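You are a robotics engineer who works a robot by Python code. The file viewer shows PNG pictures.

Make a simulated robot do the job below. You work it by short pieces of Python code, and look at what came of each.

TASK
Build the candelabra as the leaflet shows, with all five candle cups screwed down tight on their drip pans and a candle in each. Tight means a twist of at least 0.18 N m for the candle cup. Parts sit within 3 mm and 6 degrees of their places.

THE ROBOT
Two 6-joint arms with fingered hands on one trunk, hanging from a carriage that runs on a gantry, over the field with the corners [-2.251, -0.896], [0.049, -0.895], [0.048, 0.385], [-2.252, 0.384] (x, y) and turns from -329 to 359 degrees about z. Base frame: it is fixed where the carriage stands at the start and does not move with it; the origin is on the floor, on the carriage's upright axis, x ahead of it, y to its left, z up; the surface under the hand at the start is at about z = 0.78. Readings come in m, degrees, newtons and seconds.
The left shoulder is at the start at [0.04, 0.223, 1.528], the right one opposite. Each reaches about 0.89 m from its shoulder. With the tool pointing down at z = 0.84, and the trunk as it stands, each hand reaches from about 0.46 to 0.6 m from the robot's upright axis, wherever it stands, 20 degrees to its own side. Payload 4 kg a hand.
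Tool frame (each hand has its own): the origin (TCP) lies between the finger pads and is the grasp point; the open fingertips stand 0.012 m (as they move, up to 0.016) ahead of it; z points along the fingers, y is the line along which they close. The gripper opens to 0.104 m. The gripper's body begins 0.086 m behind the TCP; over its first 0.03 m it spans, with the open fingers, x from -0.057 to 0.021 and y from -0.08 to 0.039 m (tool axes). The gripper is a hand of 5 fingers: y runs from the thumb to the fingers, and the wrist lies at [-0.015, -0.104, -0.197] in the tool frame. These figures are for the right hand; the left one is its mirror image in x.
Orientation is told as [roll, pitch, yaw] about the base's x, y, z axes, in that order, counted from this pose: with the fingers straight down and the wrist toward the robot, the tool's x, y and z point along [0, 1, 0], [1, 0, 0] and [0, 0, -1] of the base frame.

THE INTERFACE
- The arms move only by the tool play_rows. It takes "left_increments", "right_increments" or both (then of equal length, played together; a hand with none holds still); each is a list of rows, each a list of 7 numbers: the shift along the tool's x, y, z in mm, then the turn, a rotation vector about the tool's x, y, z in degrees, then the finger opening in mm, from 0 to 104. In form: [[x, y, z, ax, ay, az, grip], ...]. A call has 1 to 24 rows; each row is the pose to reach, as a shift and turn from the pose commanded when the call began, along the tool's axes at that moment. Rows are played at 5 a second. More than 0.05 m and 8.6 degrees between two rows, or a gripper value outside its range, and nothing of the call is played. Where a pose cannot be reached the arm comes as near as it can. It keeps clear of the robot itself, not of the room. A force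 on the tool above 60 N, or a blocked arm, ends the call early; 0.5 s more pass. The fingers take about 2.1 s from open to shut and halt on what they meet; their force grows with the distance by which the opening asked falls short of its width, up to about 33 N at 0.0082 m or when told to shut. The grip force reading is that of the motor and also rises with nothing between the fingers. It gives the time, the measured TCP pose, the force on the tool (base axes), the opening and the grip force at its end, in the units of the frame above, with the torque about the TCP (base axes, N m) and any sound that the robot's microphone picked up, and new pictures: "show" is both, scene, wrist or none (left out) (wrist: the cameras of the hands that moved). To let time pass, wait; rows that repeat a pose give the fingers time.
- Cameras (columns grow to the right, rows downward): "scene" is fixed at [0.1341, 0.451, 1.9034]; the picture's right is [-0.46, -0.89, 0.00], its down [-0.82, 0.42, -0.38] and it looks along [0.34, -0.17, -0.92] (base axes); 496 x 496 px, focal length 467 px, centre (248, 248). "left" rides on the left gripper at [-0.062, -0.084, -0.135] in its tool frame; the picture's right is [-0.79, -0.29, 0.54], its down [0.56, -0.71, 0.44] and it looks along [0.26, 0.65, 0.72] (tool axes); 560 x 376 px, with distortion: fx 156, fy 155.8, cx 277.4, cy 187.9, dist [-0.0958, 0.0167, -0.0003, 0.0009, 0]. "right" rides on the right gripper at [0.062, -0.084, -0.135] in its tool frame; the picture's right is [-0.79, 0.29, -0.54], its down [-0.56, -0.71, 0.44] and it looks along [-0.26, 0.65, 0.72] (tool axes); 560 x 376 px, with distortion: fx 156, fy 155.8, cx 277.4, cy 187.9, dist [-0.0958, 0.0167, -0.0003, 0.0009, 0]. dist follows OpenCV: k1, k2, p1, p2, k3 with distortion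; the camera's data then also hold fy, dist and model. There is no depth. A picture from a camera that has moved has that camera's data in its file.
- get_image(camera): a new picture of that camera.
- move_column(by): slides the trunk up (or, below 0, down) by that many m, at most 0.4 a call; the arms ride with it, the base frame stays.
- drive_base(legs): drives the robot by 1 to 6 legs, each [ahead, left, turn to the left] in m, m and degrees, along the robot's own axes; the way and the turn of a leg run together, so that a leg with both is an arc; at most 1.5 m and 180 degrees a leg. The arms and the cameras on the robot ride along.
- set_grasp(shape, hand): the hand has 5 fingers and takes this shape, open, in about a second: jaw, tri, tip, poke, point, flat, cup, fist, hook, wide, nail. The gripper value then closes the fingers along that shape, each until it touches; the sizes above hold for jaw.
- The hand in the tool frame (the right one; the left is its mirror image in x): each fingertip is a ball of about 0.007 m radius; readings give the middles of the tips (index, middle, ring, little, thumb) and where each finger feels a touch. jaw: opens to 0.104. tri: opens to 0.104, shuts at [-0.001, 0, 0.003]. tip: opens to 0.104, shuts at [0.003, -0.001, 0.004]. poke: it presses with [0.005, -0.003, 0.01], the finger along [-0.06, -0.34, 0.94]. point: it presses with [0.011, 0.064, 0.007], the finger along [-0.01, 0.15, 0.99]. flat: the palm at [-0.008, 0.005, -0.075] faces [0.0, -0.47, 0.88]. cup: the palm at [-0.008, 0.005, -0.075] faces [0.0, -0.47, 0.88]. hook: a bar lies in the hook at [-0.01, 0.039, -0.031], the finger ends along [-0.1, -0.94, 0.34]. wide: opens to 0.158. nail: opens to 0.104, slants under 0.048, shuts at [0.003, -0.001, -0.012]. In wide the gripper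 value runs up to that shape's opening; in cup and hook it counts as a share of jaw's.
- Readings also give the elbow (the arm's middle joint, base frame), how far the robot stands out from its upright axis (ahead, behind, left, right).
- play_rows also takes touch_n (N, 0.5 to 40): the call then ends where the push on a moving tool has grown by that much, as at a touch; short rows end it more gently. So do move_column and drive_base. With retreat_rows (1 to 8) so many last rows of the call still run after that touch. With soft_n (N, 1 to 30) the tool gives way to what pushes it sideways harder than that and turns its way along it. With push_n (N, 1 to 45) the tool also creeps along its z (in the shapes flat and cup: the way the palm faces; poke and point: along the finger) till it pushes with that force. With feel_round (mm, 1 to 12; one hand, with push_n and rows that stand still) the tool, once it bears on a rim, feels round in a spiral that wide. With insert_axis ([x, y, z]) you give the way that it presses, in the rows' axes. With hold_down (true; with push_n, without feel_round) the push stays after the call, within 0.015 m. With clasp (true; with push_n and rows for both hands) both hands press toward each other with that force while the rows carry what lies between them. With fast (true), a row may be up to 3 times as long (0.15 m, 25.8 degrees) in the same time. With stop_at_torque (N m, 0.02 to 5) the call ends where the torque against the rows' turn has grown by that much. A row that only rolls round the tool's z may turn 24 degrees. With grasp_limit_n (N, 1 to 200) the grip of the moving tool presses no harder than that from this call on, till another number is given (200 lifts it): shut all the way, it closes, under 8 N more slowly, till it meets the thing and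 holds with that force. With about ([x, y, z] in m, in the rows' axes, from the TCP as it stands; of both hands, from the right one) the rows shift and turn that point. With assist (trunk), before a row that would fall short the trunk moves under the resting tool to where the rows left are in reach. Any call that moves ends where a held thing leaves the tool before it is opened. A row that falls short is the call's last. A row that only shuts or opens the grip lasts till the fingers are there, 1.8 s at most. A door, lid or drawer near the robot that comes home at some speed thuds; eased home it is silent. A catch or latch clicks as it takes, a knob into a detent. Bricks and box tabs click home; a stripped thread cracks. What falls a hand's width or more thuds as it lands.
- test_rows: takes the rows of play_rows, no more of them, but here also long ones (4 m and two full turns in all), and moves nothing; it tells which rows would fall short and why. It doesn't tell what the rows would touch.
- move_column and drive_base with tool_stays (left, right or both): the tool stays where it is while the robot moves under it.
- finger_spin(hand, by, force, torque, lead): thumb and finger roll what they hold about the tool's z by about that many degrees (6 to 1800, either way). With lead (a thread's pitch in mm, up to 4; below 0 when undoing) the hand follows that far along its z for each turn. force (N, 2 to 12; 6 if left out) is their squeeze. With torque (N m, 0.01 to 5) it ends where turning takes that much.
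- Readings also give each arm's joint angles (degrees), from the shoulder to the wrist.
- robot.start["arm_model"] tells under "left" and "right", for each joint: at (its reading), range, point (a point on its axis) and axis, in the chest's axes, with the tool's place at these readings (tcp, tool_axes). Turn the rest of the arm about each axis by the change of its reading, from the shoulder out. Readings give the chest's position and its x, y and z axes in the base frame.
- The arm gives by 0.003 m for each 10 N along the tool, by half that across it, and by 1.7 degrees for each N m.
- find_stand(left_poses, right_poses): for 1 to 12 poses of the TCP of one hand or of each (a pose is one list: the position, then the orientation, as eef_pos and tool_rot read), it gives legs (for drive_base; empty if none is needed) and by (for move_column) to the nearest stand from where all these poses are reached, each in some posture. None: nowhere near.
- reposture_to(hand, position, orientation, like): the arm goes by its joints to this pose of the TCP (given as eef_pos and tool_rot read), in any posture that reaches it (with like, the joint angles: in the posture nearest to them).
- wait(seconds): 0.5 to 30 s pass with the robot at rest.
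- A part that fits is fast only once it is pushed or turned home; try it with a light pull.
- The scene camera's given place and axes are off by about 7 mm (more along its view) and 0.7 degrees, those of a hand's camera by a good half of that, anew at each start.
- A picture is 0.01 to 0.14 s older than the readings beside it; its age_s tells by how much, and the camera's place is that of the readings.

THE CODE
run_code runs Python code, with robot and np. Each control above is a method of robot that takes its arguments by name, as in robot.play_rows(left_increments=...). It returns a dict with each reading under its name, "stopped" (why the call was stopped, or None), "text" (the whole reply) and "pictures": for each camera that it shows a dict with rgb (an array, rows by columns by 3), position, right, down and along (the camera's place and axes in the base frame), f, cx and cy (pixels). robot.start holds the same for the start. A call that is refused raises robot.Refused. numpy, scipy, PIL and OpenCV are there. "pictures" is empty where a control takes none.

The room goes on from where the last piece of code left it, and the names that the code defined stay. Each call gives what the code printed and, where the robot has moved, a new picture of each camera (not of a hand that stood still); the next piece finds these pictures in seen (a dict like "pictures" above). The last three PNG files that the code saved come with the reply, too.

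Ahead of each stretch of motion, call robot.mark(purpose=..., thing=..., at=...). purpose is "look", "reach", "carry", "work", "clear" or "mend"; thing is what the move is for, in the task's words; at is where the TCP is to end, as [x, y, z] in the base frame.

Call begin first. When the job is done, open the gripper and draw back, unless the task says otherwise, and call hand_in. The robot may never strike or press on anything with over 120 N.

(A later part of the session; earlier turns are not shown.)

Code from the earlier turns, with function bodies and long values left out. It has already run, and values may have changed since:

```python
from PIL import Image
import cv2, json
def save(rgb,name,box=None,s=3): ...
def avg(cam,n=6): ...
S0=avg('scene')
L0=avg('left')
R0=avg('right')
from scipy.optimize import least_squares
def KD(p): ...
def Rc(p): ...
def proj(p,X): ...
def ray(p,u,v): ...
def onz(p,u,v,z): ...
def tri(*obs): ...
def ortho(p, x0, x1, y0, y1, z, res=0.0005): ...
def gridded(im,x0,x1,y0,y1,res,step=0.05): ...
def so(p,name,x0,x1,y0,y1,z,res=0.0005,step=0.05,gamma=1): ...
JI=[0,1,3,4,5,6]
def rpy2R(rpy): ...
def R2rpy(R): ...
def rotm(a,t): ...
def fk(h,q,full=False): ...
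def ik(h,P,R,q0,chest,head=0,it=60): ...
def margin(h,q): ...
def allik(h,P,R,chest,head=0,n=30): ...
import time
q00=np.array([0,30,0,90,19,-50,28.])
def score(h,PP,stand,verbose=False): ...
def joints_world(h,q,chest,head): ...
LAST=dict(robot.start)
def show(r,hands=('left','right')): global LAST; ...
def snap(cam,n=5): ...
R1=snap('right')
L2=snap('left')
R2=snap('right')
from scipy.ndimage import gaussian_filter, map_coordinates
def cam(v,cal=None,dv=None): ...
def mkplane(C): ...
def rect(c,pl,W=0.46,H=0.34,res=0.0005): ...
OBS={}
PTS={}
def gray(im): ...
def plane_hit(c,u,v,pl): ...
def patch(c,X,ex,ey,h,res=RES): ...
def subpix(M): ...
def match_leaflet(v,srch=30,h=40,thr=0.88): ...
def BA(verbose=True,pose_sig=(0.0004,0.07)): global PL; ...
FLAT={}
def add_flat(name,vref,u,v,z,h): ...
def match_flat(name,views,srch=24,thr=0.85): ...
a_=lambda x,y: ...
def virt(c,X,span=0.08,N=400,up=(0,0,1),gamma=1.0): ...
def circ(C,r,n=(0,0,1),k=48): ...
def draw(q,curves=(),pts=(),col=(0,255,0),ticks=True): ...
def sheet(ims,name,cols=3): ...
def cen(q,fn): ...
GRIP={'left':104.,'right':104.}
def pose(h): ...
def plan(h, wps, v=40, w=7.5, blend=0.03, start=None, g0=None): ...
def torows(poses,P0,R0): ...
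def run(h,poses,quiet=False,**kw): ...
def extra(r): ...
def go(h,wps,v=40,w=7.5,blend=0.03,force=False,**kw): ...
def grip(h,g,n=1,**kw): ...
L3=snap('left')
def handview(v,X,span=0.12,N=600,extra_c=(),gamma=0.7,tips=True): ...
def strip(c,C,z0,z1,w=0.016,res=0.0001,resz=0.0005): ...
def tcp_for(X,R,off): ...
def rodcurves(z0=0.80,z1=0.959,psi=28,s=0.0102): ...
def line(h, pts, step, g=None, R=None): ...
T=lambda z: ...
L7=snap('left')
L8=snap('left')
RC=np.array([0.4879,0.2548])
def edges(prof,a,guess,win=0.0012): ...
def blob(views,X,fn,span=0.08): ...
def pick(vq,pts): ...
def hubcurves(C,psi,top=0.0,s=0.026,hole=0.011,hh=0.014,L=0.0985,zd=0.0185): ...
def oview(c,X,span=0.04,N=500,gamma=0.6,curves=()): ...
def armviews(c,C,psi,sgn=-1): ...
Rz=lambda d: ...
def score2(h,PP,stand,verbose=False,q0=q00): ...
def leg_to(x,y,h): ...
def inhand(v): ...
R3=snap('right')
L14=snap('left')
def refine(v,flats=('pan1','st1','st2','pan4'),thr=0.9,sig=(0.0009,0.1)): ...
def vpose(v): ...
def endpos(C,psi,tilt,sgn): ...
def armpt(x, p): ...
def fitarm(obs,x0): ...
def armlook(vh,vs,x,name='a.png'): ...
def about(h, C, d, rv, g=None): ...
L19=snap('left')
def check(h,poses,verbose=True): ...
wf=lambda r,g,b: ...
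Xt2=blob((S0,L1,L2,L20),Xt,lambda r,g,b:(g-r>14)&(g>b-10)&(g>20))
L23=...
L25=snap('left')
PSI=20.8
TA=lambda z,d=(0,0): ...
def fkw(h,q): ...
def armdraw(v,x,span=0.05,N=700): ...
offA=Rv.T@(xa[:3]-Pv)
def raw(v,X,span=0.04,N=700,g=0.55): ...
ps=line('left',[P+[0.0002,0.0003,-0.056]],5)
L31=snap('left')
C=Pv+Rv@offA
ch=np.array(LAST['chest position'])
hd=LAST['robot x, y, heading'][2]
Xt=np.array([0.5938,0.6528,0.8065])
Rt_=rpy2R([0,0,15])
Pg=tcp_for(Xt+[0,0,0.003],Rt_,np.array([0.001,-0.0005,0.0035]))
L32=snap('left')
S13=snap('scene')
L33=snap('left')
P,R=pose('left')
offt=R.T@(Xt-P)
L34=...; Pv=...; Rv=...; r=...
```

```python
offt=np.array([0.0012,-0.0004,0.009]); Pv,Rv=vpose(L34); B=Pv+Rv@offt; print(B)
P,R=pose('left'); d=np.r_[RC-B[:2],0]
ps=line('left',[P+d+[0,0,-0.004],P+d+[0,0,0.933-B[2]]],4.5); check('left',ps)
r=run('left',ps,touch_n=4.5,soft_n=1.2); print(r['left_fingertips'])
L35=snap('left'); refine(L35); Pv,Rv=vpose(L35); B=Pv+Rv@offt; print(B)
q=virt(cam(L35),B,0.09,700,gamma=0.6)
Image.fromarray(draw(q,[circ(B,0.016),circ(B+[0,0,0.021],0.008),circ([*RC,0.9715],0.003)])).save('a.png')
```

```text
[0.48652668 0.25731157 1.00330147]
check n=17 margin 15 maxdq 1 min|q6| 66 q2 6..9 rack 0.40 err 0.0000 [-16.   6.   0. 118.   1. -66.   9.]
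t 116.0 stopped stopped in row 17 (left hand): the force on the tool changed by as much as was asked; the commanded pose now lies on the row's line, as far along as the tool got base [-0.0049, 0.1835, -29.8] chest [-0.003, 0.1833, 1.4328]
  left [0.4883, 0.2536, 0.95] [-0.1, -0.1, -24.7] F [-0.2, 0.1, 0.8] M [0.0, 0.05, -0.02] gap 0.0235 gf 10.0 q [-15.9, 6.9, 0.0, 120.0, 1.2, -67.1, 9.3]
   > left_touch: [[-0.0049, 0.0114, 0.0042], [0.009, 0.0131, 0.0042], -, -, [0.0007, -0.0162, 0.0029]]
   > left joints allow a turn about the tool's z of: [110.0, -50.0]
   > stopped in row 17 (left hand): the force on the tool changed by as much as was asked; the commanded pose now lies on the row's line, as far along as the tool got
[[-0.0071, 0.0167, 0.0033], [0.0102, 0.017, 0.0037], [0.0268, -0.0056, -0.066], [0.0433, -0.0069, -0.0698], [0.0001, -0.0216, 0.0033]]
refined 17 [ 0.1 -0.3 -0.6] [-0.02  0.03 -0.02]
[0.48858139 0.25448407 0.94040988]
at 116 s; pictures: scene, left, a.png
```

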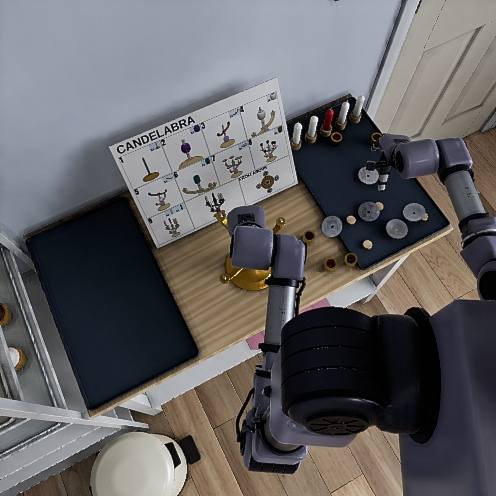

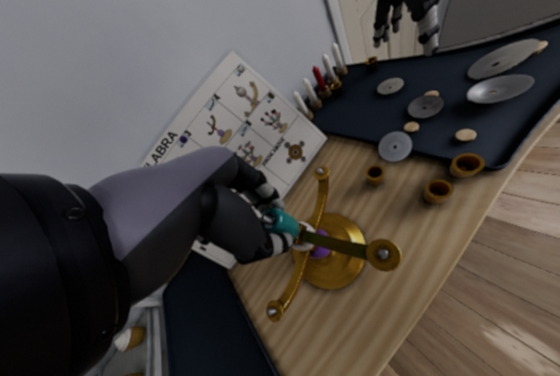

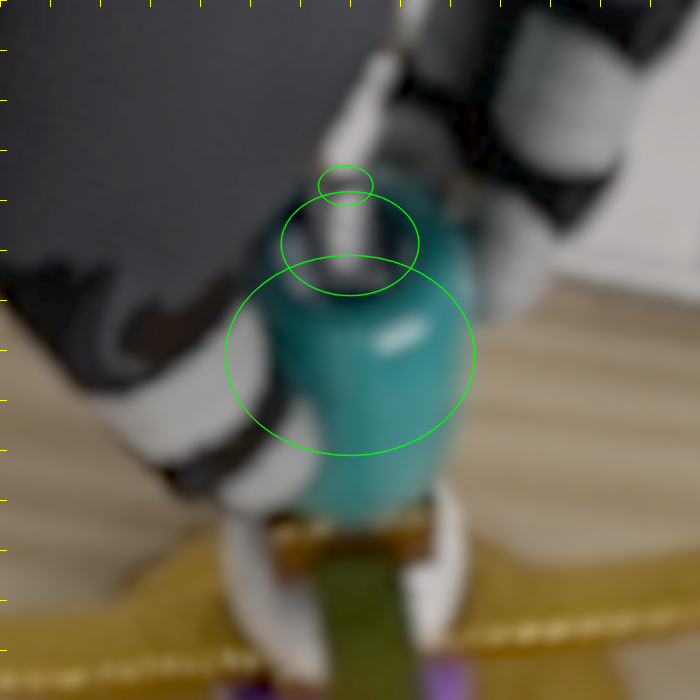

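```python
E={'L':np.array([0.4548,0.347,0.8885]),'R':np.array([0.5215,0.163,0.8885]),'F':np.array([0.5795,0.2915,0.9365]),'N':np.array([0.398,0.2172,0.9365]),'C':np.r_[RC,0.9615]}
PK=[[0.484,0.022,0.795],[0.572,-0.148,0.795],[0.398,-0.125,0.80],[0.419,-0.192,0.795],[0.483,0.095,0.80],[0.385,0.03,0.80],[0.665,-0.235,0.81],[0.715,-0.12,0.81],[0.715,-0.12,0.90]]
PLC=[E['L']+[0,0,0.01],E['L']+[0,0,0.07],E['R']+[0,0,0.01],E['F']+[0,0,0.06],E['N']+[0,0,0.06],E['C']+[0,0,0.06]]
CK=[[0.755,-0.015,0.85],[0.755,-0.21,0.85],[0.755,-0.21,0.90]]
CPL=[E['L']+[0,0,0.12],E['F']+[0,0,0.12],E['N']+[0,0,0.12],E['C']+[0,0,0.12]]
from functools import lru_cache
def sc1(P,yaw,stand):
    bx,by,hd,cz=stand
    q,e=ik('right',P,rpy2R([0,0,yaw]),q00,np.array([bx,by,cz]),hd,it=14)
    return min(margin('right',q),abs(q[5])-5,q[3]-15,q[1]+14) if e<1.5e-3 else -5-e*300
def best(P,stand,yaws):
    s=[sc1(P,y,stand) for y in yaws]; i=int(np.argmax(s)); return s[i],yaws[i]
t=time.time(); res=[]
for bx in (0.0,0.045):
  for hd_ in (10,18,26,34):
    for cz in (1.30,1.36,1.43):
        stn=(bx,0.38,hd_,cz)
        a=[best(P,stn,(-40,-20,0,20)) for P in PK]; b=[best(P,stn,(30,55,80)) for P in PLC]
        print(stn,' '.join('%d/%d'%x for x in a),'|',' '.join('%d/%d'%x for x in b))
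print(time.time()-t)
```

```text
(0.0, 0.38, 10, 1.3) 38/20 49/-40 26/-40 28/-40 33/20 26/-40 -11/-40 -6/-20 34/-20 | 0/80 -9/55 29/55 9/55 3/80 1/30
(0.0, 0.38, 10, 1.36) 40/20 40/-40 36/-40 34/-40 34/20 34/0 -21/-40 -16/-20 17/-20 | 1/80 0/80 35/55 12/55 9/80 8/55
(0.0, 0.38, 10, 1.43) 33/20 16/-20 32/-40 34/20 30/20 29/-20 -33/-40 -27/-20 -13/-20 | 3/80 2/80 32/55 16/80 17/80 17/55
(0.0, 0.38, 18, 1.3) 36/-40 47/-40 -21/0 -11/20 31/-20 23/-40 8/-40 24/-20 46/-20 | 9/80 1/55 33/80 13/30 -10/80 13/80
(0.0, 0.38, 18, 1.36) 42/-20 38/-40 20/-40 23/-40 38/20 32/-40 -17/-40 -11/-20 34/-20 | 12/80 9/80 36/80 21/55 3/80 17/80
(0.0, 0.38, 18, 1.43) 33/-20 23/-40 29/-40 29/20 31/0 31/-20 -29/-40 -23/-20 -6/-20 | 13/80 12/80 44/55 24/55 12/80 23/80
(0.0, 0.38, 26, 1.3) 30/-40 30/-40 -47/20 -39/0 30/-40 13/-40 24/-40 36/-20 52/-40 | 15/80 8/80 28/80 22/80 -34/30 -10/80
(0.0, 0.38, 26, 1.36) 36/-40 34/-40 3/-40 14/20 37/-20 21/-40 -13/-40 3/-20 42/-40 | 23/80 15/80 35/80 26/80 -13/30 12/80
(0.0, 0.38, 26, 1.43) 38/-40 22/-40 21/-40 14/-40 33/-20 28/-40 -26/-40 -21/-40 21/-20 | 23/80 24/80 47/80 34/55 10/80 19/80
(0.0, 0.38, 34, 1.3) 6/-40 10/20 -52/20 -81/20 26/-40 -16/-40 25/-40 40/-40 30/20 | 9/80 2/80 -35/80 22/80 -40/30 -36/30
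(0.0, 0.38, 34, 1.36) 22/-40 26/-40 -45/20 -51/20 32/-40 10/-40 -11/-40 22/-20 42/-40 | 17/80 9/80 -8/30 27/80 -28/30 -28/30
(0.0, 0.38, 34, 1.43) 33/-40 18/-40 13/20 13/0 35/-40 20/-40 -25/-40 -17/-20 29/-40 | 29/80 19/80 33/80 35/80 1/30 9/30
(0.045, 0.38, 10, 1.3) 32/20 51/-40 10/-40 8/-40 27/0 22/-40 27/-40 35/-20 50/0 | -4/80 -18/80 22/55 4/55 -14/80 -7/30
(0.045, 0.38, 10, 1.36) 38/0 42/-40 26/-40 30/-40 35/20 29/-20 -9/-40 9/-20 42/-20 | -2/80 -4/80 30/55 10/55 1/80 6/55
(0.045, 0.38, 10, 1.43) 31/20 27/-40 30/-40 28/20 30/20 28/-20 -23/-40 -17/-20 21/-20 | 1/80 -1/80 33/55 15/80 10/80 15/55
(0.045, 0.38, 18, 1.3) 30/-40 41/-40 -34/20 -30/0 26/-20 20/-40 37/-40 43/-40 53/-20 | 7/80 -6/55 24/80 10/55 -18/80 4/80
(0.045, 0.38, 18, 1.36) 37/-40 38/-40 10/-40 18/20 36/0 24/-40 11/-40 27/-20 49/-40 | 8/80 7/80 31/80 18/55 -8/80 8/80
(0.045, 0.38, 18, 1.43) 32/-40 27/-40 25/-40 24/20 30/0 29/-40 -19/-40 -12/-20 34/-20 | 10/80 9/80 43/80 23/55 6/80 16/80
(0.045, 0.38, 26, 1.3) 21/-40 14/20 -55/20 -62/0 25/-40 6/-40 31/-40 47/-40 51/-40 | 8/80 0/80 -17/80 18/80 -36/55 -19/55
(0.045, 0.38, 26, 1.36) 29/-40 32/-40 -14/-40 -9/-40 31/-40 14/-40 23/-40 35/-40 50/-40 | 16/80 8/80 27/80 23/80 -21/55 -13/55
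(0.045, 0.38, 26, 1.43) 36/-40 23/-40 15/-40 21/20 32/-20 22/-40 -16/-40 -8/-40 41/-40 | 20/80 18/80 38/80 31/80 2/55 11/80
(0.045, 0.38, 34, 1.3) -5/-40 -44/0 -77/20 -87/20 20/-40 -25/-40 14/-20 37/-40 -61/20 | 2/80 -15/80 -34/80 -8/30 -43/30 -37/30
(0.045, 0.38, 34, 1.36) 16/-40 23/20 -62/20 -62/20 26/-40 5/-40 18/-40 33/-40 24/-40 | 11/80 2/80 -12/30 18/80 -22/30 -23/30
(0.045, 0.38, 34, 1.43) 26/-40 18/-40 7/-40 17/20 32/-40 15/-40 -15/-40 -1/-40 35/-40 | 23/80 13/80 21/80 26/80 2/30 3/30
14.795795679092407
at 116 s; pictures: none, as the robot has not moved
```

```python
stn=(0.01,0.38,20,1.4328); chs=np.array([stn[0],stn[1],stn[3]])
for P_ in PK[:6]:
    for yaw in (-45,-25,0,25,50):
        s=''
        for z in (0.797,0.87):
            q,e=ik('right',[P_[0],P_[1],z],rpy2R([0,0,yaw]),q00,chs,stn[2]); s+='  %s%s'%(np.round(q[JI]).astype(int),'' if e<1e-3 else ' X')
        print(P_[:2],yaw,s)
for k in E:
    for yaw in (40,60,80,95):
        s=''
        for dz in (0.01,0.07):
            q,e=ik('right',E[k]+[0,0,dz],rpy2R([0,0,yaw]),q00,chs,stn[2]); s+='  %s%s'%(np.round(q[JI]).astype(int),'' if e<1e-3 else ' X')
        print(k,yaw,s)
for p in ([0.25,0.36,-0.53],[0.28,0.33,-0.5],[0.3,0.3,-0.48],[0.22,0.38,-0.55]):
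    for yaw in (0,-30):
        q,e=ik('left',p,rpy2R([0,0,yaw]),q00,np.zeros(3)); print('park',p,yaw,np.round(q),round(e,3),np.round(Rz(20)@p+chs,2))
```

```text
[0.484, 0.022] -45   [-15  19  80 -21 -54  83]  [-20  25  98 -14 -66  81]
[0.484, 0.022] -25   [-20  23  82 -14 -40  66]  [-26  30  99  -7 -52  67]
[0.484, 0.022] 0   [-22  29  84   9 -28  33]  [-31  38 100   8 -36  44]
[0.484, 0.022] 25   [-22  36  84  49 -27 -17]  [-32  47  99  40 -27   5]
[0.484, 0.022] 50   [-16  42  77  81 -41 -62]  [-27  54  94  81 -34 -45]
[0.572, -0.148] -45   [  3  34  45   0 -33  68]  [ -9  42  69   8 -47  72]
[0.572, -0.148] -25   [  0  37  47  21 -23  36]  [-13  46  70  21 -34  50]
[0.572, -0.148] 0   [  4  43  42  72 -26 -32]  [-14  52  68  58 -27   1]
[0.572, -0.148] 25   [  7  46  38  97 -43 -72] X  [ -2  54  52  95 -42 -58]
[0.572, -0.148] 50   [  25   44   14   92  -71 -104] X  [ 23  50  23  91 -69 -97] X
[0.398, -0.125] -45   [-35  36  79 -14 -37  99]  [-50  50  96  -8 -45 111]
[0.398, -0.125] -25   [-38  39  75 -18 -19  92]  [-55  55  90 -21 -26 113]
[0.398, -0.125] 0   [-39  42  75  18  -4  39]  [-55  58  78 -41  -2 116] X
[0.398, -0.125] 25   [-36  55  71 125 -20 -76]  [-61  69  93  74   7  -9] X
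[0.398, -0.125] 50   [ -24   54   57  123  -45 -100]  [ -45   71   73  150  -34 -104]
[0.419, -0.192] -45   [-31  41  67  -6 -28  95]  [-49  56  85  -3 -34 112]
[0.419, -0.192] -25   [-33  43  62  -5 -10  80]  [-52  59  76 -24 -13 120]
[0.419, -0.192] 0   [-33  52  66  93  -9 -29]  [-51  59  77  27   2  48] X
[0.419, -0.192] 25   [-19  54  43 130 -39 -91]  [-61  69  87  69   6  -4] X
[0.419, -0.192] 50   [   5   50   15  113  -69 -117] X  [ -27   64   51  135  -53 -104]
[0.483, 0.095] -45   [-12  10  81 -30 -58  82]  [-15  12  98 -24 -70  75]
[0.483, 0.095] -25   [-16  13  84 -22 -45  64]  [-20  17 101 -16 -58  60]
[0.483, 0.095] 0   [-19  19  87  -1 -34  32]  [-25  25 104   2 -46  37]
[0.483, 0.095] 25   [-19  26  89  32 -33  -9]  [-26  35 104  29 -39   5]
[0.483, 0.095] 50   [-15  33  86  63 -42 -49]  [-23  43 101  60 -42 -33]
[0.385, 0.03] -45   [-31  16  91 -28 -53  90]  [-36  21 109 -21 -64  88]
[0.385, 0.03] -25   [-35  20  92 -25 -38  77]  [-42  28 109 -18 -49  78]
[0.385, 0.03] 0   [-38  26  92  -9 -22  50]  [-48  37 107 -11 -30  63]
[0.385, 0.03] 25   [-39  34  95  35 -19  -4]  [-51  46 107  14 -17  29]
[0.385, 0.03] 50   [-35  44  93  79 -28 -56]  [-50  60 108  69 -15 -31]
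L 40   [-11 -11 110   5 -65 -26]  [ -9 -13 120   2 -76 -26]
L 60   [ -8  -4 109  21 -74 -42]  [ -6  -5 119  19 -84 -39]
L 80   [ -3   1 106  33 -83 -58]  [ -2   1 116  33 -93 -52]
L 95   [  1   3 102  38 -91 -70]  [   2    3  112   40 -100  -63]
R 40   [-14  30 105  38 -53 -16]  [-16  37 115  39 -57  -6]
R 60   [-10  34 101  57 -59 -40]  [-12  43 111  59 -60 -30]
R 80   [ -3  35  95  67 -72 -62]  [ -5  43 105  72 -72 -53]
R 95   [  3  34  89  70 -83 -77]  [  1  40  99  75 -84 -68]
F 40   [  5   8 101  20 -71 -19]  [  8   9 110  20 -81 -15]
F 60   [  9  13  98  36 -77 -37]  [ 11  15 106  37 -85 -31]
F 80   [ 14  16  91  47 -86 -56]  [ 16  18 100  50 -92 -49]
F 95   [ 19  16  85  51 -94 -71]  [  20   18   94   55 -100  -63]
N 40   [-31  18 130  21 -61  -9]  [-32  25 140  22 -68   0]
N 60   [-29  29 129  40 -62 -25]  [-32  41 138  41 -61 -12]
N 80   [-25  35 126  57 -68 -44]  [-27  49 135  61 -62 -31]
N 95   [-19  36 123  65 -77 -58]  [-21  48 131  71 -72 -47]
C 40   [-11  13 122  22 -74 -12]  [ -9  17 131  24 -83  -6]
C 60   [ -9  22 120  40 -76 -28]  [ -7  27 128  43 -82 -19]
C 80   [ -4  26 115  54 -83 -46]  [ -2  32 123  59 -86 -37]
C 95   [  1  26 111  61 -92 -59]  [  3  31 119  67 -95 -50]
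park [0.25, 0.36, -0.53] 0 [-45.  27.   0. 122.   6. -39.  23.] 0.0 [0.12 0.8  0.9 ]
park [0.25, 0.36, -0.53] -30 [-47.  44.   0. 122.  38. -33. -12.] 0.0 [0.12 0.8  0.9 ]
park [0.28, 0.33, -0.5] 0 [-39.  20.   0. 128.   6. -51.  16.] 0.0 [0.16 0.79 0.93]
park [0.28, 0.33, -0.5] -30 [-40.  39.   0. 127.  35. -44. -10.] 0.0 [0.16 0.79 0.93]
park [0.3, 0.3, -0.48] 0 [-33.  11.   0. 131.   4. -61.   8.] 0.0 [0.19 0.76 0.95]
park [0.3, 0.3, -0.48] -30 [-34.  31.   0. 131.  33. -56. -12.] 0.0 [0.19 0.76 0.95]
park [0.22, 0.38, -0.55] 0 [-50.  31.   0. 117.   3. -30.  28.] 0.0 [0.09 0.81 0.88]
park [0.22, 0.38, -0.55] -30 [-51.  47.   0. 118.  41. -24. -14.] 0.0 [0.09 0.81 0.88]
at 116 s; pictures: none, as the robot has not moved
```

```python
ch=np.array(LAST['chest position']); hd=LAST['robot x, y, heading'][2]; qr=np.array(LAST['right_joint angles'])
HAND=np.array([[x,y,z] for x in(-0.06,0.024) for y in(-0.068,0.074) for z in(0.012,-0.13)]+[[0.062,-0.084,-0.135]])
def sweep(h,qa,qb,n=11):
    for f in np.linspace(0,1,n):
        p,r=fkw(h,qa+(qb-qa)*f); H=p+HAND@r.T; print('  ',np.round(p,3),'hand x %.2f..%.2f y %.2f..%.2f zmin %.3f'%(H[:,0].min(),H[:,0].max(),H[:,1].min(),H[:,1].max(),H[:,2].min()))
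# target: after the drive it hovers over the pan on its stand
qt,e=ik('right',[0.44,-0.06,0.90],rpy2R([0,0,-25]),q00,chs,stn[2]); print(np.round(qt),e)
sweep('right',qr,qt)
Pt,Rt=fkw('right',qt); print(Pt,R2rpy(Rt))
for p in ([0.17,0.43,-0.53],[0.19,0.41,-0.53],[0.15,0.40,-0.54]):
    for yaw in (10,-10):
        q,e=ik('left',p,rpy2R([0,0,yaw]),q00,np.zeros(3)); print('park',p,yaw,np.round(q),round(e,3),np.round(Rz(hd)@p+ch,3),np.round(joints_world('left',q,chs,20)[2],2))
```

```text
[-48.  53.   0. 103.  -7. -41.  95.] 1.1484850710997302e-07
   [ 0.536 -0.129  0.894] hand x 0.45..0.61 y -0.22..-0.03 zmin 0.882
   [ 0.472 -0.235  0.845] hand x 0.37..0.54 y -0.33..-0.11 zmin 0.819
   [ 0.402 -0.319  0.825] hand x 0.29..0.46 y -0.41..-0.18 zmin 0.784
   [ 0.336 -0.372  0.824] hand x 0.21..0.39 y -0.46..-0.22 zmin 0.769
   [ 0.275 -0.395  0.828] hand x 0.13..0.33 y -0.49..-0.25 zmin 0.765
   [ 0.213 -0.398  0.828] hand x 0.07..0.27 y -0.49..-0.27 zmin 0.765
   [ 0.148 -0.392  0.826] hand x 0.00..0.21 y -0.49..-0.29 zmin 0.769
   [ 0.078 -0.389  0.827] hand x -0.05..0.15 y -0.50..-0.30 zmin 0.785
   [ 0.014 -0.395  0.838] hand x -0.10..0.08 y -0.51..-0.32 zmin 0.807
   [-0.036 -0.41   0.862] hand x -0.13..0.02 y -0.52..-0.33 zmin 0.837
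   [-0.062 -0.429  0.9  ] hand x -0.14..-0.02 y -0.52..-0.33 zmin 0.888
[-0.06152336 -0.42913367  0.89999998] [-1.67441743e-05  1.44539851e-05 -7.47999980e+01]
park [0.17, 0.43, -0.53] 10 [-66.  50.   0. 110. -42. -22.  99.] 0.01 [0.358 0.472 0.903] [-0.3   0.79  1.32]
park [0.17, 0.43, -0.53] -10 [-66.  55.   0. 105. -39.  -5.  84.] 0.021 [0.358 0.472 0.903] [-0.28  0.81  1.32]
park [0.19, 0.41, -0.53] 10 [-60.  40.   0. 116. -21. -26.  67.] 0.0 [0.366 0.445 0.903] [-0.3   0.74  1.28]
park [0.19, 0.41, -0.53] -10 [-63.  50.   0. 112. -19. -12.  60.] 0.0 [0.366 0.445 0.903] [-0.29  0.79  1.31]
park [0.15, 0.4, -0.54] 10 [-65.  37.   0. 113. -34. -21.  78.] 0.0 [0.326 0.456 0.893] [-0.32  0.72  1.29]
park [0.15, 0.4, -0.54] -10 [-66.  47.   0. 109. -37.  -7.  74.] 0.007 [0.326 0.456 0.893] [-0.31  0.77  1.31]
at 116 s; pictures: none, as the robot has not moved
```

```python
for P_ in ([0.40,-0.25,1.0],[0.35,-0.3,1.0],[0.30,-0.34,0.98],[0.45,-0.2,1.03]):
    for yaw in (-40,-55,-70,-85):
        ps=plan('right',[(P_,[0,0,yaw],104)]); print(P_,yaw,end=' '); check('right',ps)
P,R=pose('left')
Ppark=Rz(hd)@np.array([0.21,0.39,-0.52])+ch; print(Ppark)
wl=[(P+[0,0,0.05],R,48),(P+[-0.03,0.08,0.055],rpy2R([0,0,-22]),48),(Ppark+[0.015,-0.02,0.04],rpy2R([0,0,-20]),48),(Ppark,rpy2R([0,0,-20]),48)]
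check('left',plan('left',wl))
for f in np.linspace(0,1,6):
    h_=-29.8+f*49.8; b=np.array([-0.005+0.015*f,0.1835+0.1965*f,1.4328]); print(round(h_),np.round(Rz(h_)@np.array([0.21,0.39,-0.52])+b,3))
```

```text
[0.4, -0.25, 1.0] -40 check n=7 margin 0 maxdq 10 min|q6| 51 q2 -14..2 rack 0.84 err 0.0633 [  15.    2.    0.   99.  164.   78. -170.]
[0.4, -0.25, 1.0] -55 check n=7 margin 2 maxdq 10 min|q6| 51 q2 -15..-3 rack 0.84 err 0.0000 [  16.   -3.    0.   99.  162.   81. -157.]
[0.4, -0.25, 1.0] -70 check n=7 margin 5 maxdq 10 min|q6| 51 q2 -15..-8 rack 0.83 err 0.0000 [  18.   -8.    0.   97.  149.   85. -145.]
[0.4, -0.25, 1.0] -85 check n=9 margin 6 maxdq 8 min|q6| 50 q2 -15..-11 rack 0.83 err 0.0000 [  20.  -11.    0.   94.  139.   90. -132.]
[0.35, -0.3, 1.0] -40 check n=9 margin 0 maxdq 9 min|q6| 50 q2 -14..15 rack 0.84 err 0.1296 [  13.   15.    0.  104.  164.   80. -167.]
[0.35, -0.3, 1.0] -55 check n=9 margin 0 maxdq 9 min|q6| 50 q2 -14..9 rack 0.84 err 0.0542 [  13.    9.    0.  103.  164.   82. -155.]
[0.35, -0.3, 1.0] -70 check n=9 margin 3 maxdq 9 min|q6| 50 q2 -15..4 rack 0.84 err 0.0000 [  15.    4.    0.  102.  161.   87. -144.]
[0.35, -0.3, 1.0] -85 check n=9 margin 5 maxdq 9 min|q6| 51 q2 -15..-0 rack 0.84 err 0.0000 [  17.   -0.    0.   99.  150.   93. -133.]
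[0.3, -0.34, 0.98] -40 check n=10 margin 0 maxdq 9 min|q6| 50 q2 -14..27 rack 0.84 err 0.1863 [   8.   27.    0.  107.  164.   77. -162.]
[0.3, -0.34, 0.98] -55 check n=10 margin 0 maxdq 9 min|q6| 50 q2 -14..21 rack 0.84 err 0.1114 [   9.   21.    0.  104.  164.   79. -151.]
[0.3, -0.34, 0.98] -70 check n=10 margin 0 maxdq 9 min|q6| 50 q2 -14..15 rack 0.84 err 0.0423 [  10.   15.    0.  103.  164.   85. -140.]
[0.3, -0.34, 0.98] -85 check n=10 margin 3 maxdq 9 min|q6| 50 q2 -15..11 rack 0.84 err 0.0000 [  13.   11.    0.  101.  161.   91. -129.]
[0.45, -0.2, 1.03] -40 check n=6 margin 0 maxdq 11 min|q6| 51 q2 -15..-10 rack 0.83 err 0.0021 [  20.  -10.    0.   96.  164.   79. -172.]
[0.45, -0.2, 1.03] -55 check n=6 margin 5 maxdq 11 min|q6| 51 q2 -15..-15 rack 0.83 err 0.0000 [  20.  -15.    0.   96.  151.   82. -159.]
[0.45, -0.2, 1.03] -70 check n=7 margin 4 maxdq 9 min|q6| 51 q2 -19..-15 rack 0.81 err 0.0000 [  22.  -19.    0.   93.  139.   85. -145.]
[0.45, -0.2, 1.03] -85 check n=9 margin 2 maxdq 7 min|q6| 50 q2 -21..-15 rack 0.80 err 0.0000 [  26.  -21.    0.   88.  129.   91. -131.]
[0.37305059 0.41736399 0.9128    ]
check n=9 margin 10 maxdq 11 min|q6| 33 q2 7..39 rack 0.27 err 0.0000 [-56.  35.   0. 121. -11. -33.  53.]
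-30 [0.371 0.418 0.913]
-20 [0.328 0.518 0.913]
-10 [0.275 0.61  0.913]
0 [0.213 0.692 0.913]
10 [0.146 0.761 0.913]
20 [0.074 0.818 0.913]
at 116 s; pictures: none, as the robot has not moved
```

```python
def run2(pl,pr,**kw):
    n=max(len(pl),len(pr)); pl=pl+[pl[-1]]*(n-len(pl)); pr=[pr[0]]*0+pr+[pr[-1]]*(n-len(pr))
    r=robot.play_rows(left_increments=torows(pl,*pose('left')),right_increments=torows(pr,*pose('right')),show='none',**kw)
    GRIP['left']=pl[-1][2]; GRIP['right']=pr[-1][2]; show(r); extra(r); return r
P,R=pose('left')
robot.mark(purpose='clear',thing='teal bead',at=list(Ppark))
pl=[(P,R,36),(P,R,46),(P,R,48)]+plan('left',wl,g0=48,v=40,blend=0.02)
pr=plan('right',[([0.50,-0.16,0.96],[0,0,-42],104),([0.36,-0.29,1.0],[0,0,-74],104)],v=26,w=5)
print(len(pl),len(pr))
t_=robot.test_rows(left_increments=torows(pl,*pose('left')),right_increments=torows(pr+[pr[-1]]*(len(pl)-len(pr)),*pose('right'))) if len(pl)>=len(pr) else None
print(t_ and t_['text'])
if check('left',pl) and check('right',pr) and 'fall short' not in t_['text'].replace('no row falls short',''): r=run2(pl,pr)
```

```text
12 13
None
check n=12 margin 10 maxdq 12 min|q6| 33 q2 7..40 rack 0.27 err 0.0000 [-56.  35.   0. 121. -11. -33.  53.]
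check n=13 margin 4 maxdq 7 min|q6| 50 q2 -16..0 rack 0.83 err 0.0000 [  16.    0.    0.  101.  156.   88. -141.]
Traceback (most recent call last):
  File "code75", line 13, in <module>
    if check('left',pl) and check('right',pr) and 'fall short' not in t_['text'].replace('no row falls short',''): r=run2(pl,pr)
                                                                      ~~^^^^^^^^
TypeError: 'NoneType' object is not subscriptable
at 116 s; pictures: none, as the robot has not moved
```

```python
pl=pl+[pl[-1]]
t_=robot.test_rows(left_increments=torows(pl,*pose('left')),right_increments=torows(pr,*pose('right'))); print(t_['text'])
if 'would fall short' not in t_['text']: r=run2(pl,pr)
```

```text
right hand would fall short: row 1, 2, 3, 4, 5, 6, 7, 8, 9, 10, 11, 12, 13 (row 1: the arm would meet the robot's body; short by 0.005 m and 1.0 degrees; another posture of the arm reaches the last pose; with assist the robot looks for a place from which the rows are in reach)
left fingertips at the last pose, as now bent (base frame): [[0.387, 0.405, 0.908], [0.393, 0.421, 0.908], [0.378, 0.444, 0.978], [0.382, 0.46, 0.982], [0.353, 0.425, 0.909]]
right fingertips at the last pose, as now bent (base frame): [[0.386, -0.342, 0.997], [0.366, -0.349, 0.996], [0.346, -0.355, 1.0], [0.322, -0.358, 1.018], [0.344, -0.233, 0.998]]
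at 116 s; pictures: scene
```

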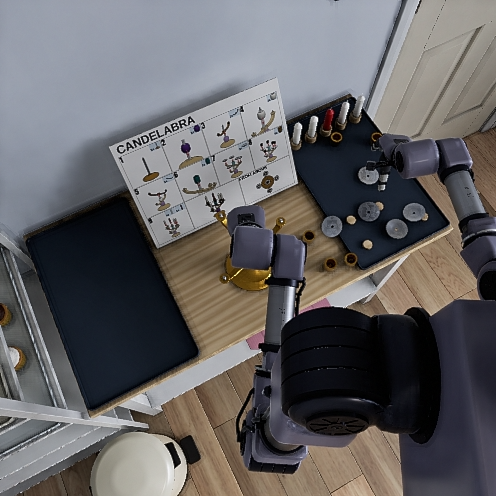

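```python
opts={'a':[([0.50,-0.19,0.905],[0,0,-36],104),([0.42,-0.27,0.95],[0,0,-57],104),([0.35,-0.31,0.99],[0,0,-76],104)],
      'b':[([0.51,-0.18,0.895],[0,0,-33],104),([0.44,-0.27,0.92],[0,0,-52],104),([0.34,-0.34,0.97],[0,0,-78],104)],
      'c':[([0.45,-0.27,0.93],[0,0,-50],104),([0.33,-0.36,0.97],[0,0,-84],104)]}
for k,w_ in opts.items():
    pr=plan('right',w_,v=28,w=5.5); print(k,end=' '); check('right',pr)
    print(robot.test_rows(right_increments=torows(pr,*pose('right')))['text'][:230])
```

```text
a check n=12 margin 1 maxdq 5 min|q6| 49 q2 -14..4 rack 0.84 err 0.0000 [  16.    4.    0.   99.  158.   88. -138.]
every row is in reach
right fingertips at the last pose, as now bent (base frame): [[0.374, -0.363, 0.987], [0.354, -0.369, 0.986], [0.334, -0.374, 0.99], [0.31, -0.376, 1.008], [0.336, -0.252, 0.988]]
b check n=13 margin 0 maxdq 4 min|q6| 49 q2 -14..8 rack 0.84 err 0.0000 [  17.    8.    0.   93.  161.   84. -135.]
every row is in reach
right fingertips at the last pose, as now bent (base frame): [[0.363, -0.394, 0.967], [0.342, -0.399, 0.966], [0.322, -0.404, 0.97], [0.297, -0.405, 0.988], [0.328, -0.282, 0.968]]
c check n=14 margin 0 maxdq 4 min|q6| 49 q2 -14..10 rack 0.84 err 0.0000 [  18.   10.    0.   92.  160.   87. -130.]
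every row is in reach
right fingertips at the last pose, as now bent (base frame): [[0.347, -0.416, 0.967], [0.326, -0.419, 0.966], [0.305, -0.421, 0.97], [0.281, -0.42, 0.988], [0.324, -0.301, 0.968]]
at 116 s; pictures: scene
```

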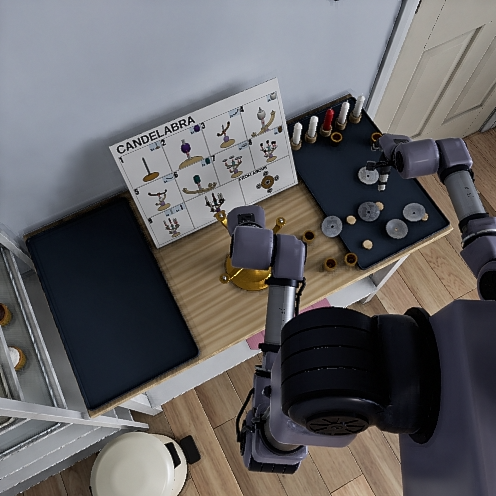

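```python
pr=plan('right',[([0.50,-0.19,0.905],[0,0,-38],104),([0.42,-0.27,0.95],[0,0,-60],104),([0.35,-0.31,0.99],[0,0,-77],104)],v=28,w=5.5); pl=pl[:12]
t_=robot.test_rows(right_increments=torows(pr,*pose('right'))); print(t_['text'][:100]); check('right',pr)
robot.mark(purpose='clear',thing='teal bead',at=list(Ppark))
if 'every row' in t_['text']: r=run2(pl,pr)
ch=np.array(LAST['chest position']); hd=LAST['robot x, y, heading'][2]; qr=np.array(LAST['right_joint angles'])
qt,e=ik('right',[0.42,-0.10,0.895],rpy2R([0,0,-35]),q00,chs,stn[2]); print(np.round(qt),e)
sweep('right',qr,qt); Pt,Rt=fkw('right',qt)
```

```text
every row is in reach
right fingertips at the last pose, as now bent (base frame): [[0.374, -0.364, 
check n=12 margin 3 maxdq 5 min|q6| 49 q2 -14..3 rack 0.84 err 0.0000 [  16.    3.    0.   98.  157.   88. -138.]
t 118.8 stopped None base [-0.0049, 0.1835, -29.8] chest [-0.0031, 0.1833, 1.4329]
  left [0.37, 0.4175, 0.9127] [-0.1, 0.0, -19.9] F [0.3, 0.4, 0.0] M [-0.02, -0.01, -0.05] gap 0.048 gf 0.1 q [-56.6, 34.9, 0.0, 121.3, -12.3, -32.8, 53.8]
  right [0.3494, -0.3075, 0.9918] [-0.1, 0.2, -77.1] F [0.5, -0.1, -0.5] M [0.03, 0.02, -0.01] gap 0.1036 gf 0.0 q [16.2, 3.0, 0.0, 98.9, 156.8, 88.6, -138.0]
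   > left joints allow a turn about the tool's z of: [60.0, -120.0]
   > right joints allow a turn about the tool's z of: [60.0, -10.0]
[-53.  57.   0. 101.  -9. -43. 110.] 2.0050341110392227e-07
   [ 0.35  -0.307  0.992] hand x 0.28..0.39 y -0.39..-0.21 zmin 0.980
   [ 0.295 -0.403  0.981] hand x 0.21..0.35 y -0.48..-0.28 zmin 0.938
   [ 0.25  -0.467  1.003] hand x 0.14..0.29 y -0.53..-0.32 zmin 0.932
   [ 0.226 -0.49   1.031] hand x 0.10..0.27 y -0.56..-0.32 zmin 0.947
   [ 0.218 -0.478  1.04 ] hand x 0.08..0.25 y -0.56..-0.31 zmin 0.952
   [ 0.206 -0.444  1.019] hand x 0.06..0.24 y -0.54..-0.30 zmin 0.932
   [ 0.173 -0.409  0.974] hand x 0.02..0.22 y -0.50..-0.30 zmin 0.895
   [ 0.114 -0.385  0.924] hand x -0.04..0.18 y -0.50..-0.31 zmin 0.863
   [ 0.037 -0.383  0.887] hand x -0.09..0.10 y -0.51..-0.31 zmin 0.849
   [-0.043 -0.403  0.876] hand x -0.14..0.00 y -0.51..-0.33 zmin 0.843
   [-0.105 -0.44   0.895] hand x -0.17..-0.05 y -0.52..-0.35 zmin 0.883
at 119 s; pictures: scene, right, left
```

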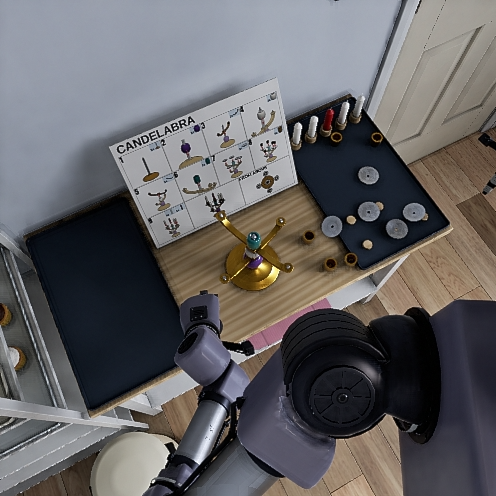

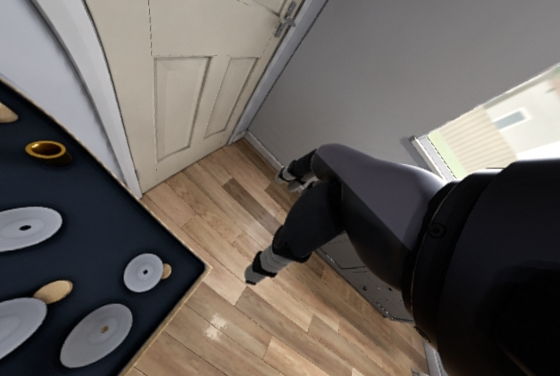

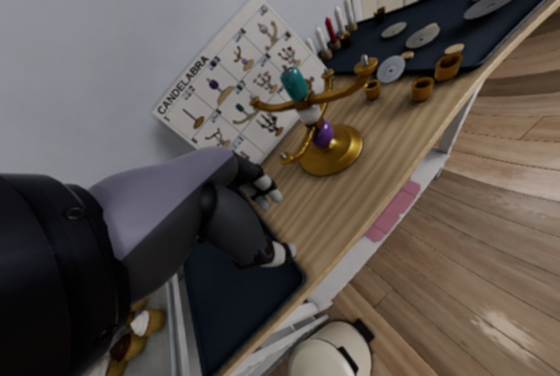

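```python
R4=snap('right'); L36=snap('left'); S14=snap('scene')
robot.mark(purpose='reach',thing='drip pan',at=[0.42,-0.10,0.895])
r=robot.reposture_to(hand='right',position=[float(x) for x in Pt],orientation=[float(x) for x in R2rpy(Rt)],like=[float(x) for x in qt]); show(r); extra(r)
if not r['stopped'] and np.abs(np.array(r['right_joint angles'])-qt).max()<15:
    r=robot.drive_base(legs=[leg_to(0.01,0.378,20)]); show(r); extra(r)
```

```text
t 123.9 stopped None base [-0.0049, 0.1835, -29.8] chest [-0.0017, 0.1831, 1.4308]
  left [0.3716, 0.4177, 0.9121] [-0.1, 0.0, -19.9] F [0.4, -0.3, 0.4] M [0.0, -0.02, -0.01] gap 0.048 gf 0.0 q [-56.8, 35.4, 0.0, 121.5, -12.5, -32.8, 54.4]
  right [-0.1039, -0.4387, 0.8949] [0.1, 0.2, -84.7] F [0.3, 0.3, -0.1] M [0.0, 0.0, 0.02] gap 0.1037 gf 0.1 q [-53.4, 57.2, 0.0, 100.7, -8.5, -42.3, 110.2]
t 126.7 stopped None base [0.0122, 0.3713, 20.2] chest [0.0125, 0.3701, 1.4313]
  left [0.0761, 0.8071, 0.913] [-0.2, 0.1, 29.8] F [-1.1, -0.3, -0.4] M [0.0, 0.01, 0.03] gap 0.048 gf 0.0 q [-56.6, 35.2, 0.0, 121.4, -12.3, -32.8, 53.9]
  right [0.4218, -0.1121, 0.8957] [0.1, 0.1, -34.9] F [-0.4, 0.4, 0.7] M [-0.05, -0.02, -0.04] gap 0.1037 gf 0.1 q [-53.4, 57.2, 0.0, 100.7, -8.4, -42.3, 110.1]
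at 127 s; pictures: scene, right, left
```

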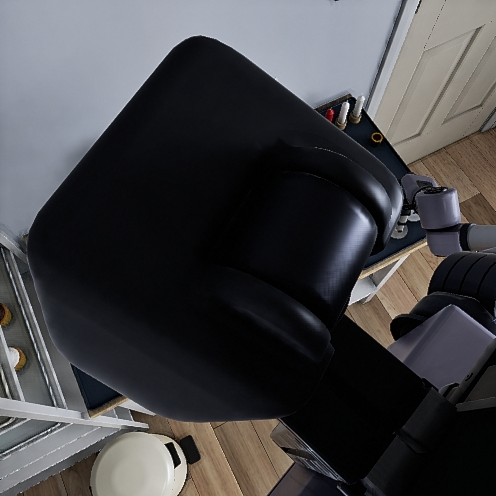

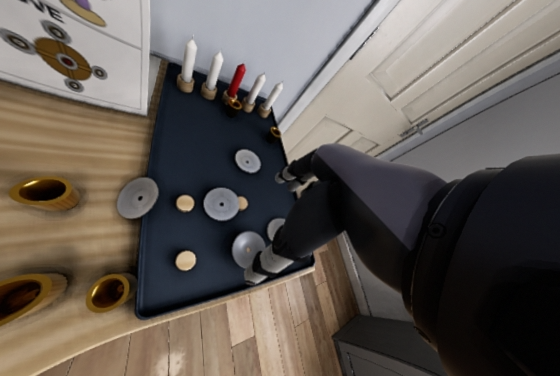

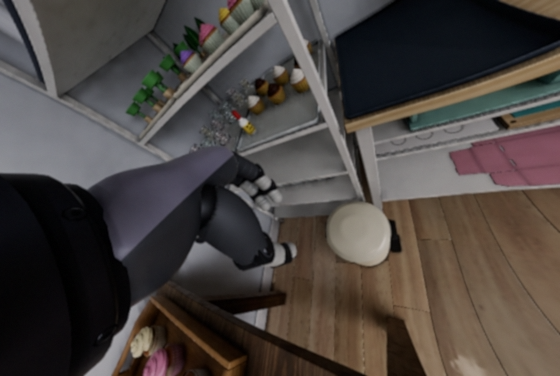

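```python
R5=snap('right'); L37=snap('left')
RV=[R0,R1,R2,R3,R4,R5]
print([match_leaflet(v,12) for v in RV+[L36]])
def darkspot(c,X,r=0.006,span=0.024,bright=False):
    # centroid of a small dark (or bright) spot around X, on the level plane through X
    for it in range(3):
        N=96; im=gray(ortho(c,X[0]-span/2,X[0]+span/2,X[1]-span/2,X[1]+span/2,X[2],span/N)[:N,:N]); im=-im if bright else im
        g=span/2-np.arange(N)*span/N; XX,YY=np.meshgrid(g,g,indexing='ij'); rr=np.hypot(XX,YY)
        ring=(rr>r)&(rr<r*1.5); A=np.c_[np.ones(ring.sum()),XX[ring],YY[ring]]; k=np.linalg.lstsq(A,im[ring],rcond=None)[0]
        d=(k[0]+k[1]*XX+k[2]*YY-im)*(rr<r); con=d.max(); d=np.clip(d-0.35*con,0,None)
        X=X+np.array([(d*XX).sum(),(d*YY).sum(),0])/d.sum()
    return X,con
guess={'pan1':[0.4844,0.0223,0.7923],'pan2':[0.4775,-0.0875,0.789],'pan3':[0.572,-0.148,0.787],'pan4':[0.4188,-0.1923,0.790]}
vis={'pan1':[S0,R0,R1,R2,R3,R5,L2,L7,L8,L14,L19,L25],'pan2':[S0,R0,R3,R4,R5,L0,L7,L14,L23],'pan3':[S0,R0,R3,R4,R5,L0,L7,L14,L23],'pan4':[S0,R1,R2,R3,R4]}
ims=[]
for k in guess:
    OBS[k]={}; FLAT.pop(k,None); PTS[k]=np.array(guess[k])
    for v in vis[k]:
        c=cam(v); X,con=darkspot(c,PTS[k]); uv=proj(c,X)[0]
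        if con>12 and np.linalg.norm(X-PTS[k])<0.005: OBS[k][v['id']]=(uv[0],uv[1],0.35)
    print(k,list(OBS[k]))
for k in('st1','st2','trR2'): print(k,match_flat(k,[R3,R4,R5],thr=0.93))
t=time.time(); BA(pose_sig=(0.0007,0.08)); print(time.time()-t)
```

```text
[18, 10, 5, 0, 0, 1, 25]
pan1 [0, 2, 5, 8, 25, 65, 7, 15, 16, 27, 37, 46]
pan2 [0, 2, 25, 62, 65, 1, 15, 27, 43]
pan3 [0, 2, 25, 62, 65, 1, 15, 27, 43]
pan4 [0, 5, 8, 25, 62]
st1 {25: 0.97, 65: 0.99}
st2 {65: 0.98}
trR2 {25: 0.9, 62: 0.98, 65: 0.95}
cost 220.8 n 1469
rms {0: (44, 0.1), 1: (39, 0.11), 2: (22, 0.14), 4: (32, 0.12), 5: (15, 0.16), 7: (30, 0.07), 8: (8, 0.12), 9: (31, 0.07), 11: (22, 0.07), 13: (16, 0.08), 15: (27, 0.07), 16: (21, 0.08), 17: (26, 0.04), 18: (20, 0.05), 24: (30, 0.05), 25: (5, 0.22), 27: (33, 0.09), 28: (30, 0.07), 29: (31, 0.05), 31: (31, 0.05), 33: (31, 0.07), 35: (30, 0.05), 37: (25, 0.07), 43: (21, 0.11), 44: (17, 0.07), 45: (20, 0.06), 46: (21, 0.06), 47: (3, 0.16), 49: (1, 0.38), 51: (9, 0.08), 53: (9, 0.05), 54: (9, 0.06), 55: (8, 0.09), 56: (6, 0.05), 60: (11, 0.1), 61: (15, 0.07), 62: (4, 0.38), 63: (25, 0.05), 65: (7, 0.21)}
scene [-10.7   7.7  -1.8] [-0.08 -0.12 -0.29] +- [2.9 2.3 1.7] [0.14 0.11 0.07]
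left [-1.9  1.1  2.6] [-0.02  0.27 -0.13] +- [0.4 0.4 0.7] [0.04 0.05 0.05]
right [-1.8 -1.  -3.2] [0.54 0.02 0.21] +- [0.6 0.8 0.8] [0.11 0.11 0.08]
  pan1 [0.4833 0.0226 0.7927] +- [0.4 0.4 0.8] maxerr 0.2
  pan2 [ 0.4766 -0.0879  0.7871] +- [0.5 0.6 0.9] maxerr 0.6
  pan3 [ 0.5713 -0.147   0.7879] +- [0.6 0.7 0.9] maxerr 0.3
  pan4 [ 0.4184 -0.1906  0.7918] +- [0.6 0.8 1.2] maxerr 0.2
  st1 [ 0.4775 -0.0324  0.7912] +- [0.4 0.6 1. ] maxerr 0.3
  st2 [ 0.397  -0.0311  0.7916] +- [0.4 0.6 0.9] maxerr 0.3
  hubB [0.5419 0.6091 0.7993] +- [1.1 1.1 2.4] maxerr 0.2
  trL [0.3476 0.4751 0.7854] +- [0.6 0.7 2.4] maxerr 0.4
  trR [0.3483 0.0135 0.7827] +- [0.6 1.  1.3] maxerr 0.7
  trR2 [ 0.3481 -0.2549  0.7912] +- [0.7 1.2 1.6] maxerr 1.0
53.5373158454895
at 127 s; pictures: none, as the robot has not moved
```

```python
def lin(im): return (im.astype(np.float32)/255)**2.2
def rim_edges(c,C,n,r,sr=0.004,k=40,sign=None,mask=None):
    pts=circ(C,r,n,k)[:-1]; out=[]
    img=c.get('_lin'); 
    if img is None: img=c['_lin']=lin(c['rgb'])
    t=np.linspace(-sr,sr,33)
    for i,p in enumerate(pts):
        u=(p-C)/r; uv=proj(c,p+t[:,None]*u)
        if uv.min()<1 or uv[:,0].max()>img.shape[1]-2 or uv[:,1].max()>img.shape[0]-2: continue
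        if mask is not None and mask[int(uv[16,1]),int(uv[16,0])]: continue
        pr=np.stack([map_coordinates(img[...,ch_],[uv[:,1],uv[:,0]],order=1) for ch_ in range(3)],1)
        g=np.gradient(gaussian_filter(pr,(1,0)),axis=0)
        g=np.abs(g).sum(1) if sign is None else np.clip(sign*g.sum(1),0,None)
        j=g.argmax()
        if j<2 or j>30: continue
        w=np.clip(g-0.5*g[j],0,None); tt=(w*t).sum()/w.sum(); con=np.abs(pr[max(0,j-8)]-pr[min(32,j+8)]).sum()/(pr[max(0,j-8)].sum()+pr[min(32,j+8)].sum()+0.01)
        if con>0.15: out.append(proj(c,p+tt*u)[0])
    return np.array(out)
def circ_res(c,uv,C,n,r,rays=None):
    d=rays; s=((C-c['position'])@n)/(d@n); X=c['position']+d*s[:,None]
    e=np.linalg.norm(X-C,axis=1)-r
    u=(X-C)/np.linalg.norm(X-C,axis=1)[:,None]; tg=np.cross(n,u); m=np.cross(d,tg); m/=np.linalg.norm(m,axis=1)[:,None]
    return e*np.abs((u*m).sum(1))/s*c['f']
def rays_of(c,uv):
    K,D=KD(c); x=cv2.undistortPointsIter(uv.reshape(-1,1,2).astype(np.float64),K,D,None,None,(3,60,1e-9)).reshape(-1,2)
    d=np.c_[x,np.ones(len(x))]@Rc(c); return d/np.linalg.norm(d,axis=1)[:,None]
def nrm(a,b): n=np.array([a,b,1.]); return n/np.linalg.norm(n)
def fit_rim(views,C,n=(0,0,1),r=0.028,fixr=None,sign=-1,srs=(0.006,0.003,0.002),prior=None,masks=None,quiet=False):
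    cs=[cam(v) if 'cam' in v else v for v in views]; x=np.r_[C,n[0]/n[2],n[1]/n[2],r]
    for sr in srs:
        ed=[rim_edges(c,x[:3],nrm(*x[3:5]),x[5],sr,sign=sign,mask=None if masks is None else masks[i]) for i,c in enumerate(cs)]; rs=[rays_of(c,e) if len(e) else None for c,e in zip(cs,ed)]
        def f(x):
            o=[circ_res(c,e,x[:3],nrm(*x[3:5]),x[5],d)/0.25 for c,e,d in zip(cs,ed,rs) if len(e)]
            if fixr: o.append([(x[5]-fixr)/0.00005])
            if prior: o.append(prior(x))
            return np.concatenate(o)
        s=least_squares(f,x,x_scale=[1e-3]*3+[0.03]*2+[1e-3],loss='cauchy'); x=s.x
    nn=nrm(*x[3:5])
    if not quiet: print('C',np.round(x[:3],4),'tilt %.1f to az %.0f'%(np.degrees(np.arccos(nn[2])),np.degrees(np.arctan2(nn[1],nn[0]))),'r %.4f'%x[5],[len(e) for e in ed],'med',round(float(np.median(np.abs(s.fun))),2))
    return x[:3],nn,x[5]
PAN={}
PAN[1]=fit_rim([S0,R0,R1,R3,R5,L7,L14],PTS['pan1']+[0,0.002,0.006],nrm(0,0.3),sign=None)
PAN[2]=fit_rim([S0,R0,R3,R5,L7,L14],PTS['pan2']+[0,0,0.006])
PAN[3]=fit_rim([S0,R0,R3,R5,L7,L14],PTS['pan3']+[0,0,0.006])
PAN[4]=fit_rim([S0,R1,R2,R3,R4],PTS['pan4']+[0,0,0.006])
PAN[5]=fit_rim([S0,R1,R2,R3,R4,L23],np.array([0.397,-0.121,0.80]))
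ims=[]
for k,vs in ((1,(R3,R5,L3)),(2,(R3,R5,L3)),(3,(R3,R5,L3)),(4,(R3,R4,L3)),(5,(R3,R4,L3))):
    C,n,r=PAN[k]
    ims+=[draw(virt(cam(v),C,0.1,330,gamma=0.7),[circ(C,r,n)]) for v in vs]
    if k<5: print(k,'hole rel. rim',np.round((PTS['pan%d'%k]-C)*1e3,1),round((PTS['pan%d'%k]-C)@n*1e3,1))
sheet(ims,'a.png',3)
```

```text
C [0.4833 0.0254 0.7973] tilt 32.6 to az 90 r 0.0277 [40, 40, 37, 40, 39, 36, 40] med 0.27
C [ 0.4763 -0.0862  0.7939] tilt 8.5 to az 95 r 0.0275 [35, 35, 36, 35, 33, 34] med 0.3
C [ 0.5713 -0.1476  0.7923] tilt 0.4 to az 86 r 0.0274 [40, 40, 40, 40, 26, 40] med 0.31
C [ 0.4193 -0.1896  0.7971] tilt 15.5 to az 43 r 0.0276 [35, 37, 39, 40, 40] med 0.42
C [ 0.3989 -0.1194  0.8017] tilt 0.5 to az 21 r 0.0276 [40, 40, 40, 34, 40, 10] med 0.46
1 hole rel. rim [ 0.  -2.8 -4.6] -5.4
2 hole rel. rim [ 0.3 -1.7 -6.7] -6.9
3 hole rel. rim [ 0.   0.6 -4.4] -4.4
4 hole rel. rim [-0.9 -1.  -5.3] -5.5
at 127 s; pictures: a.png
```

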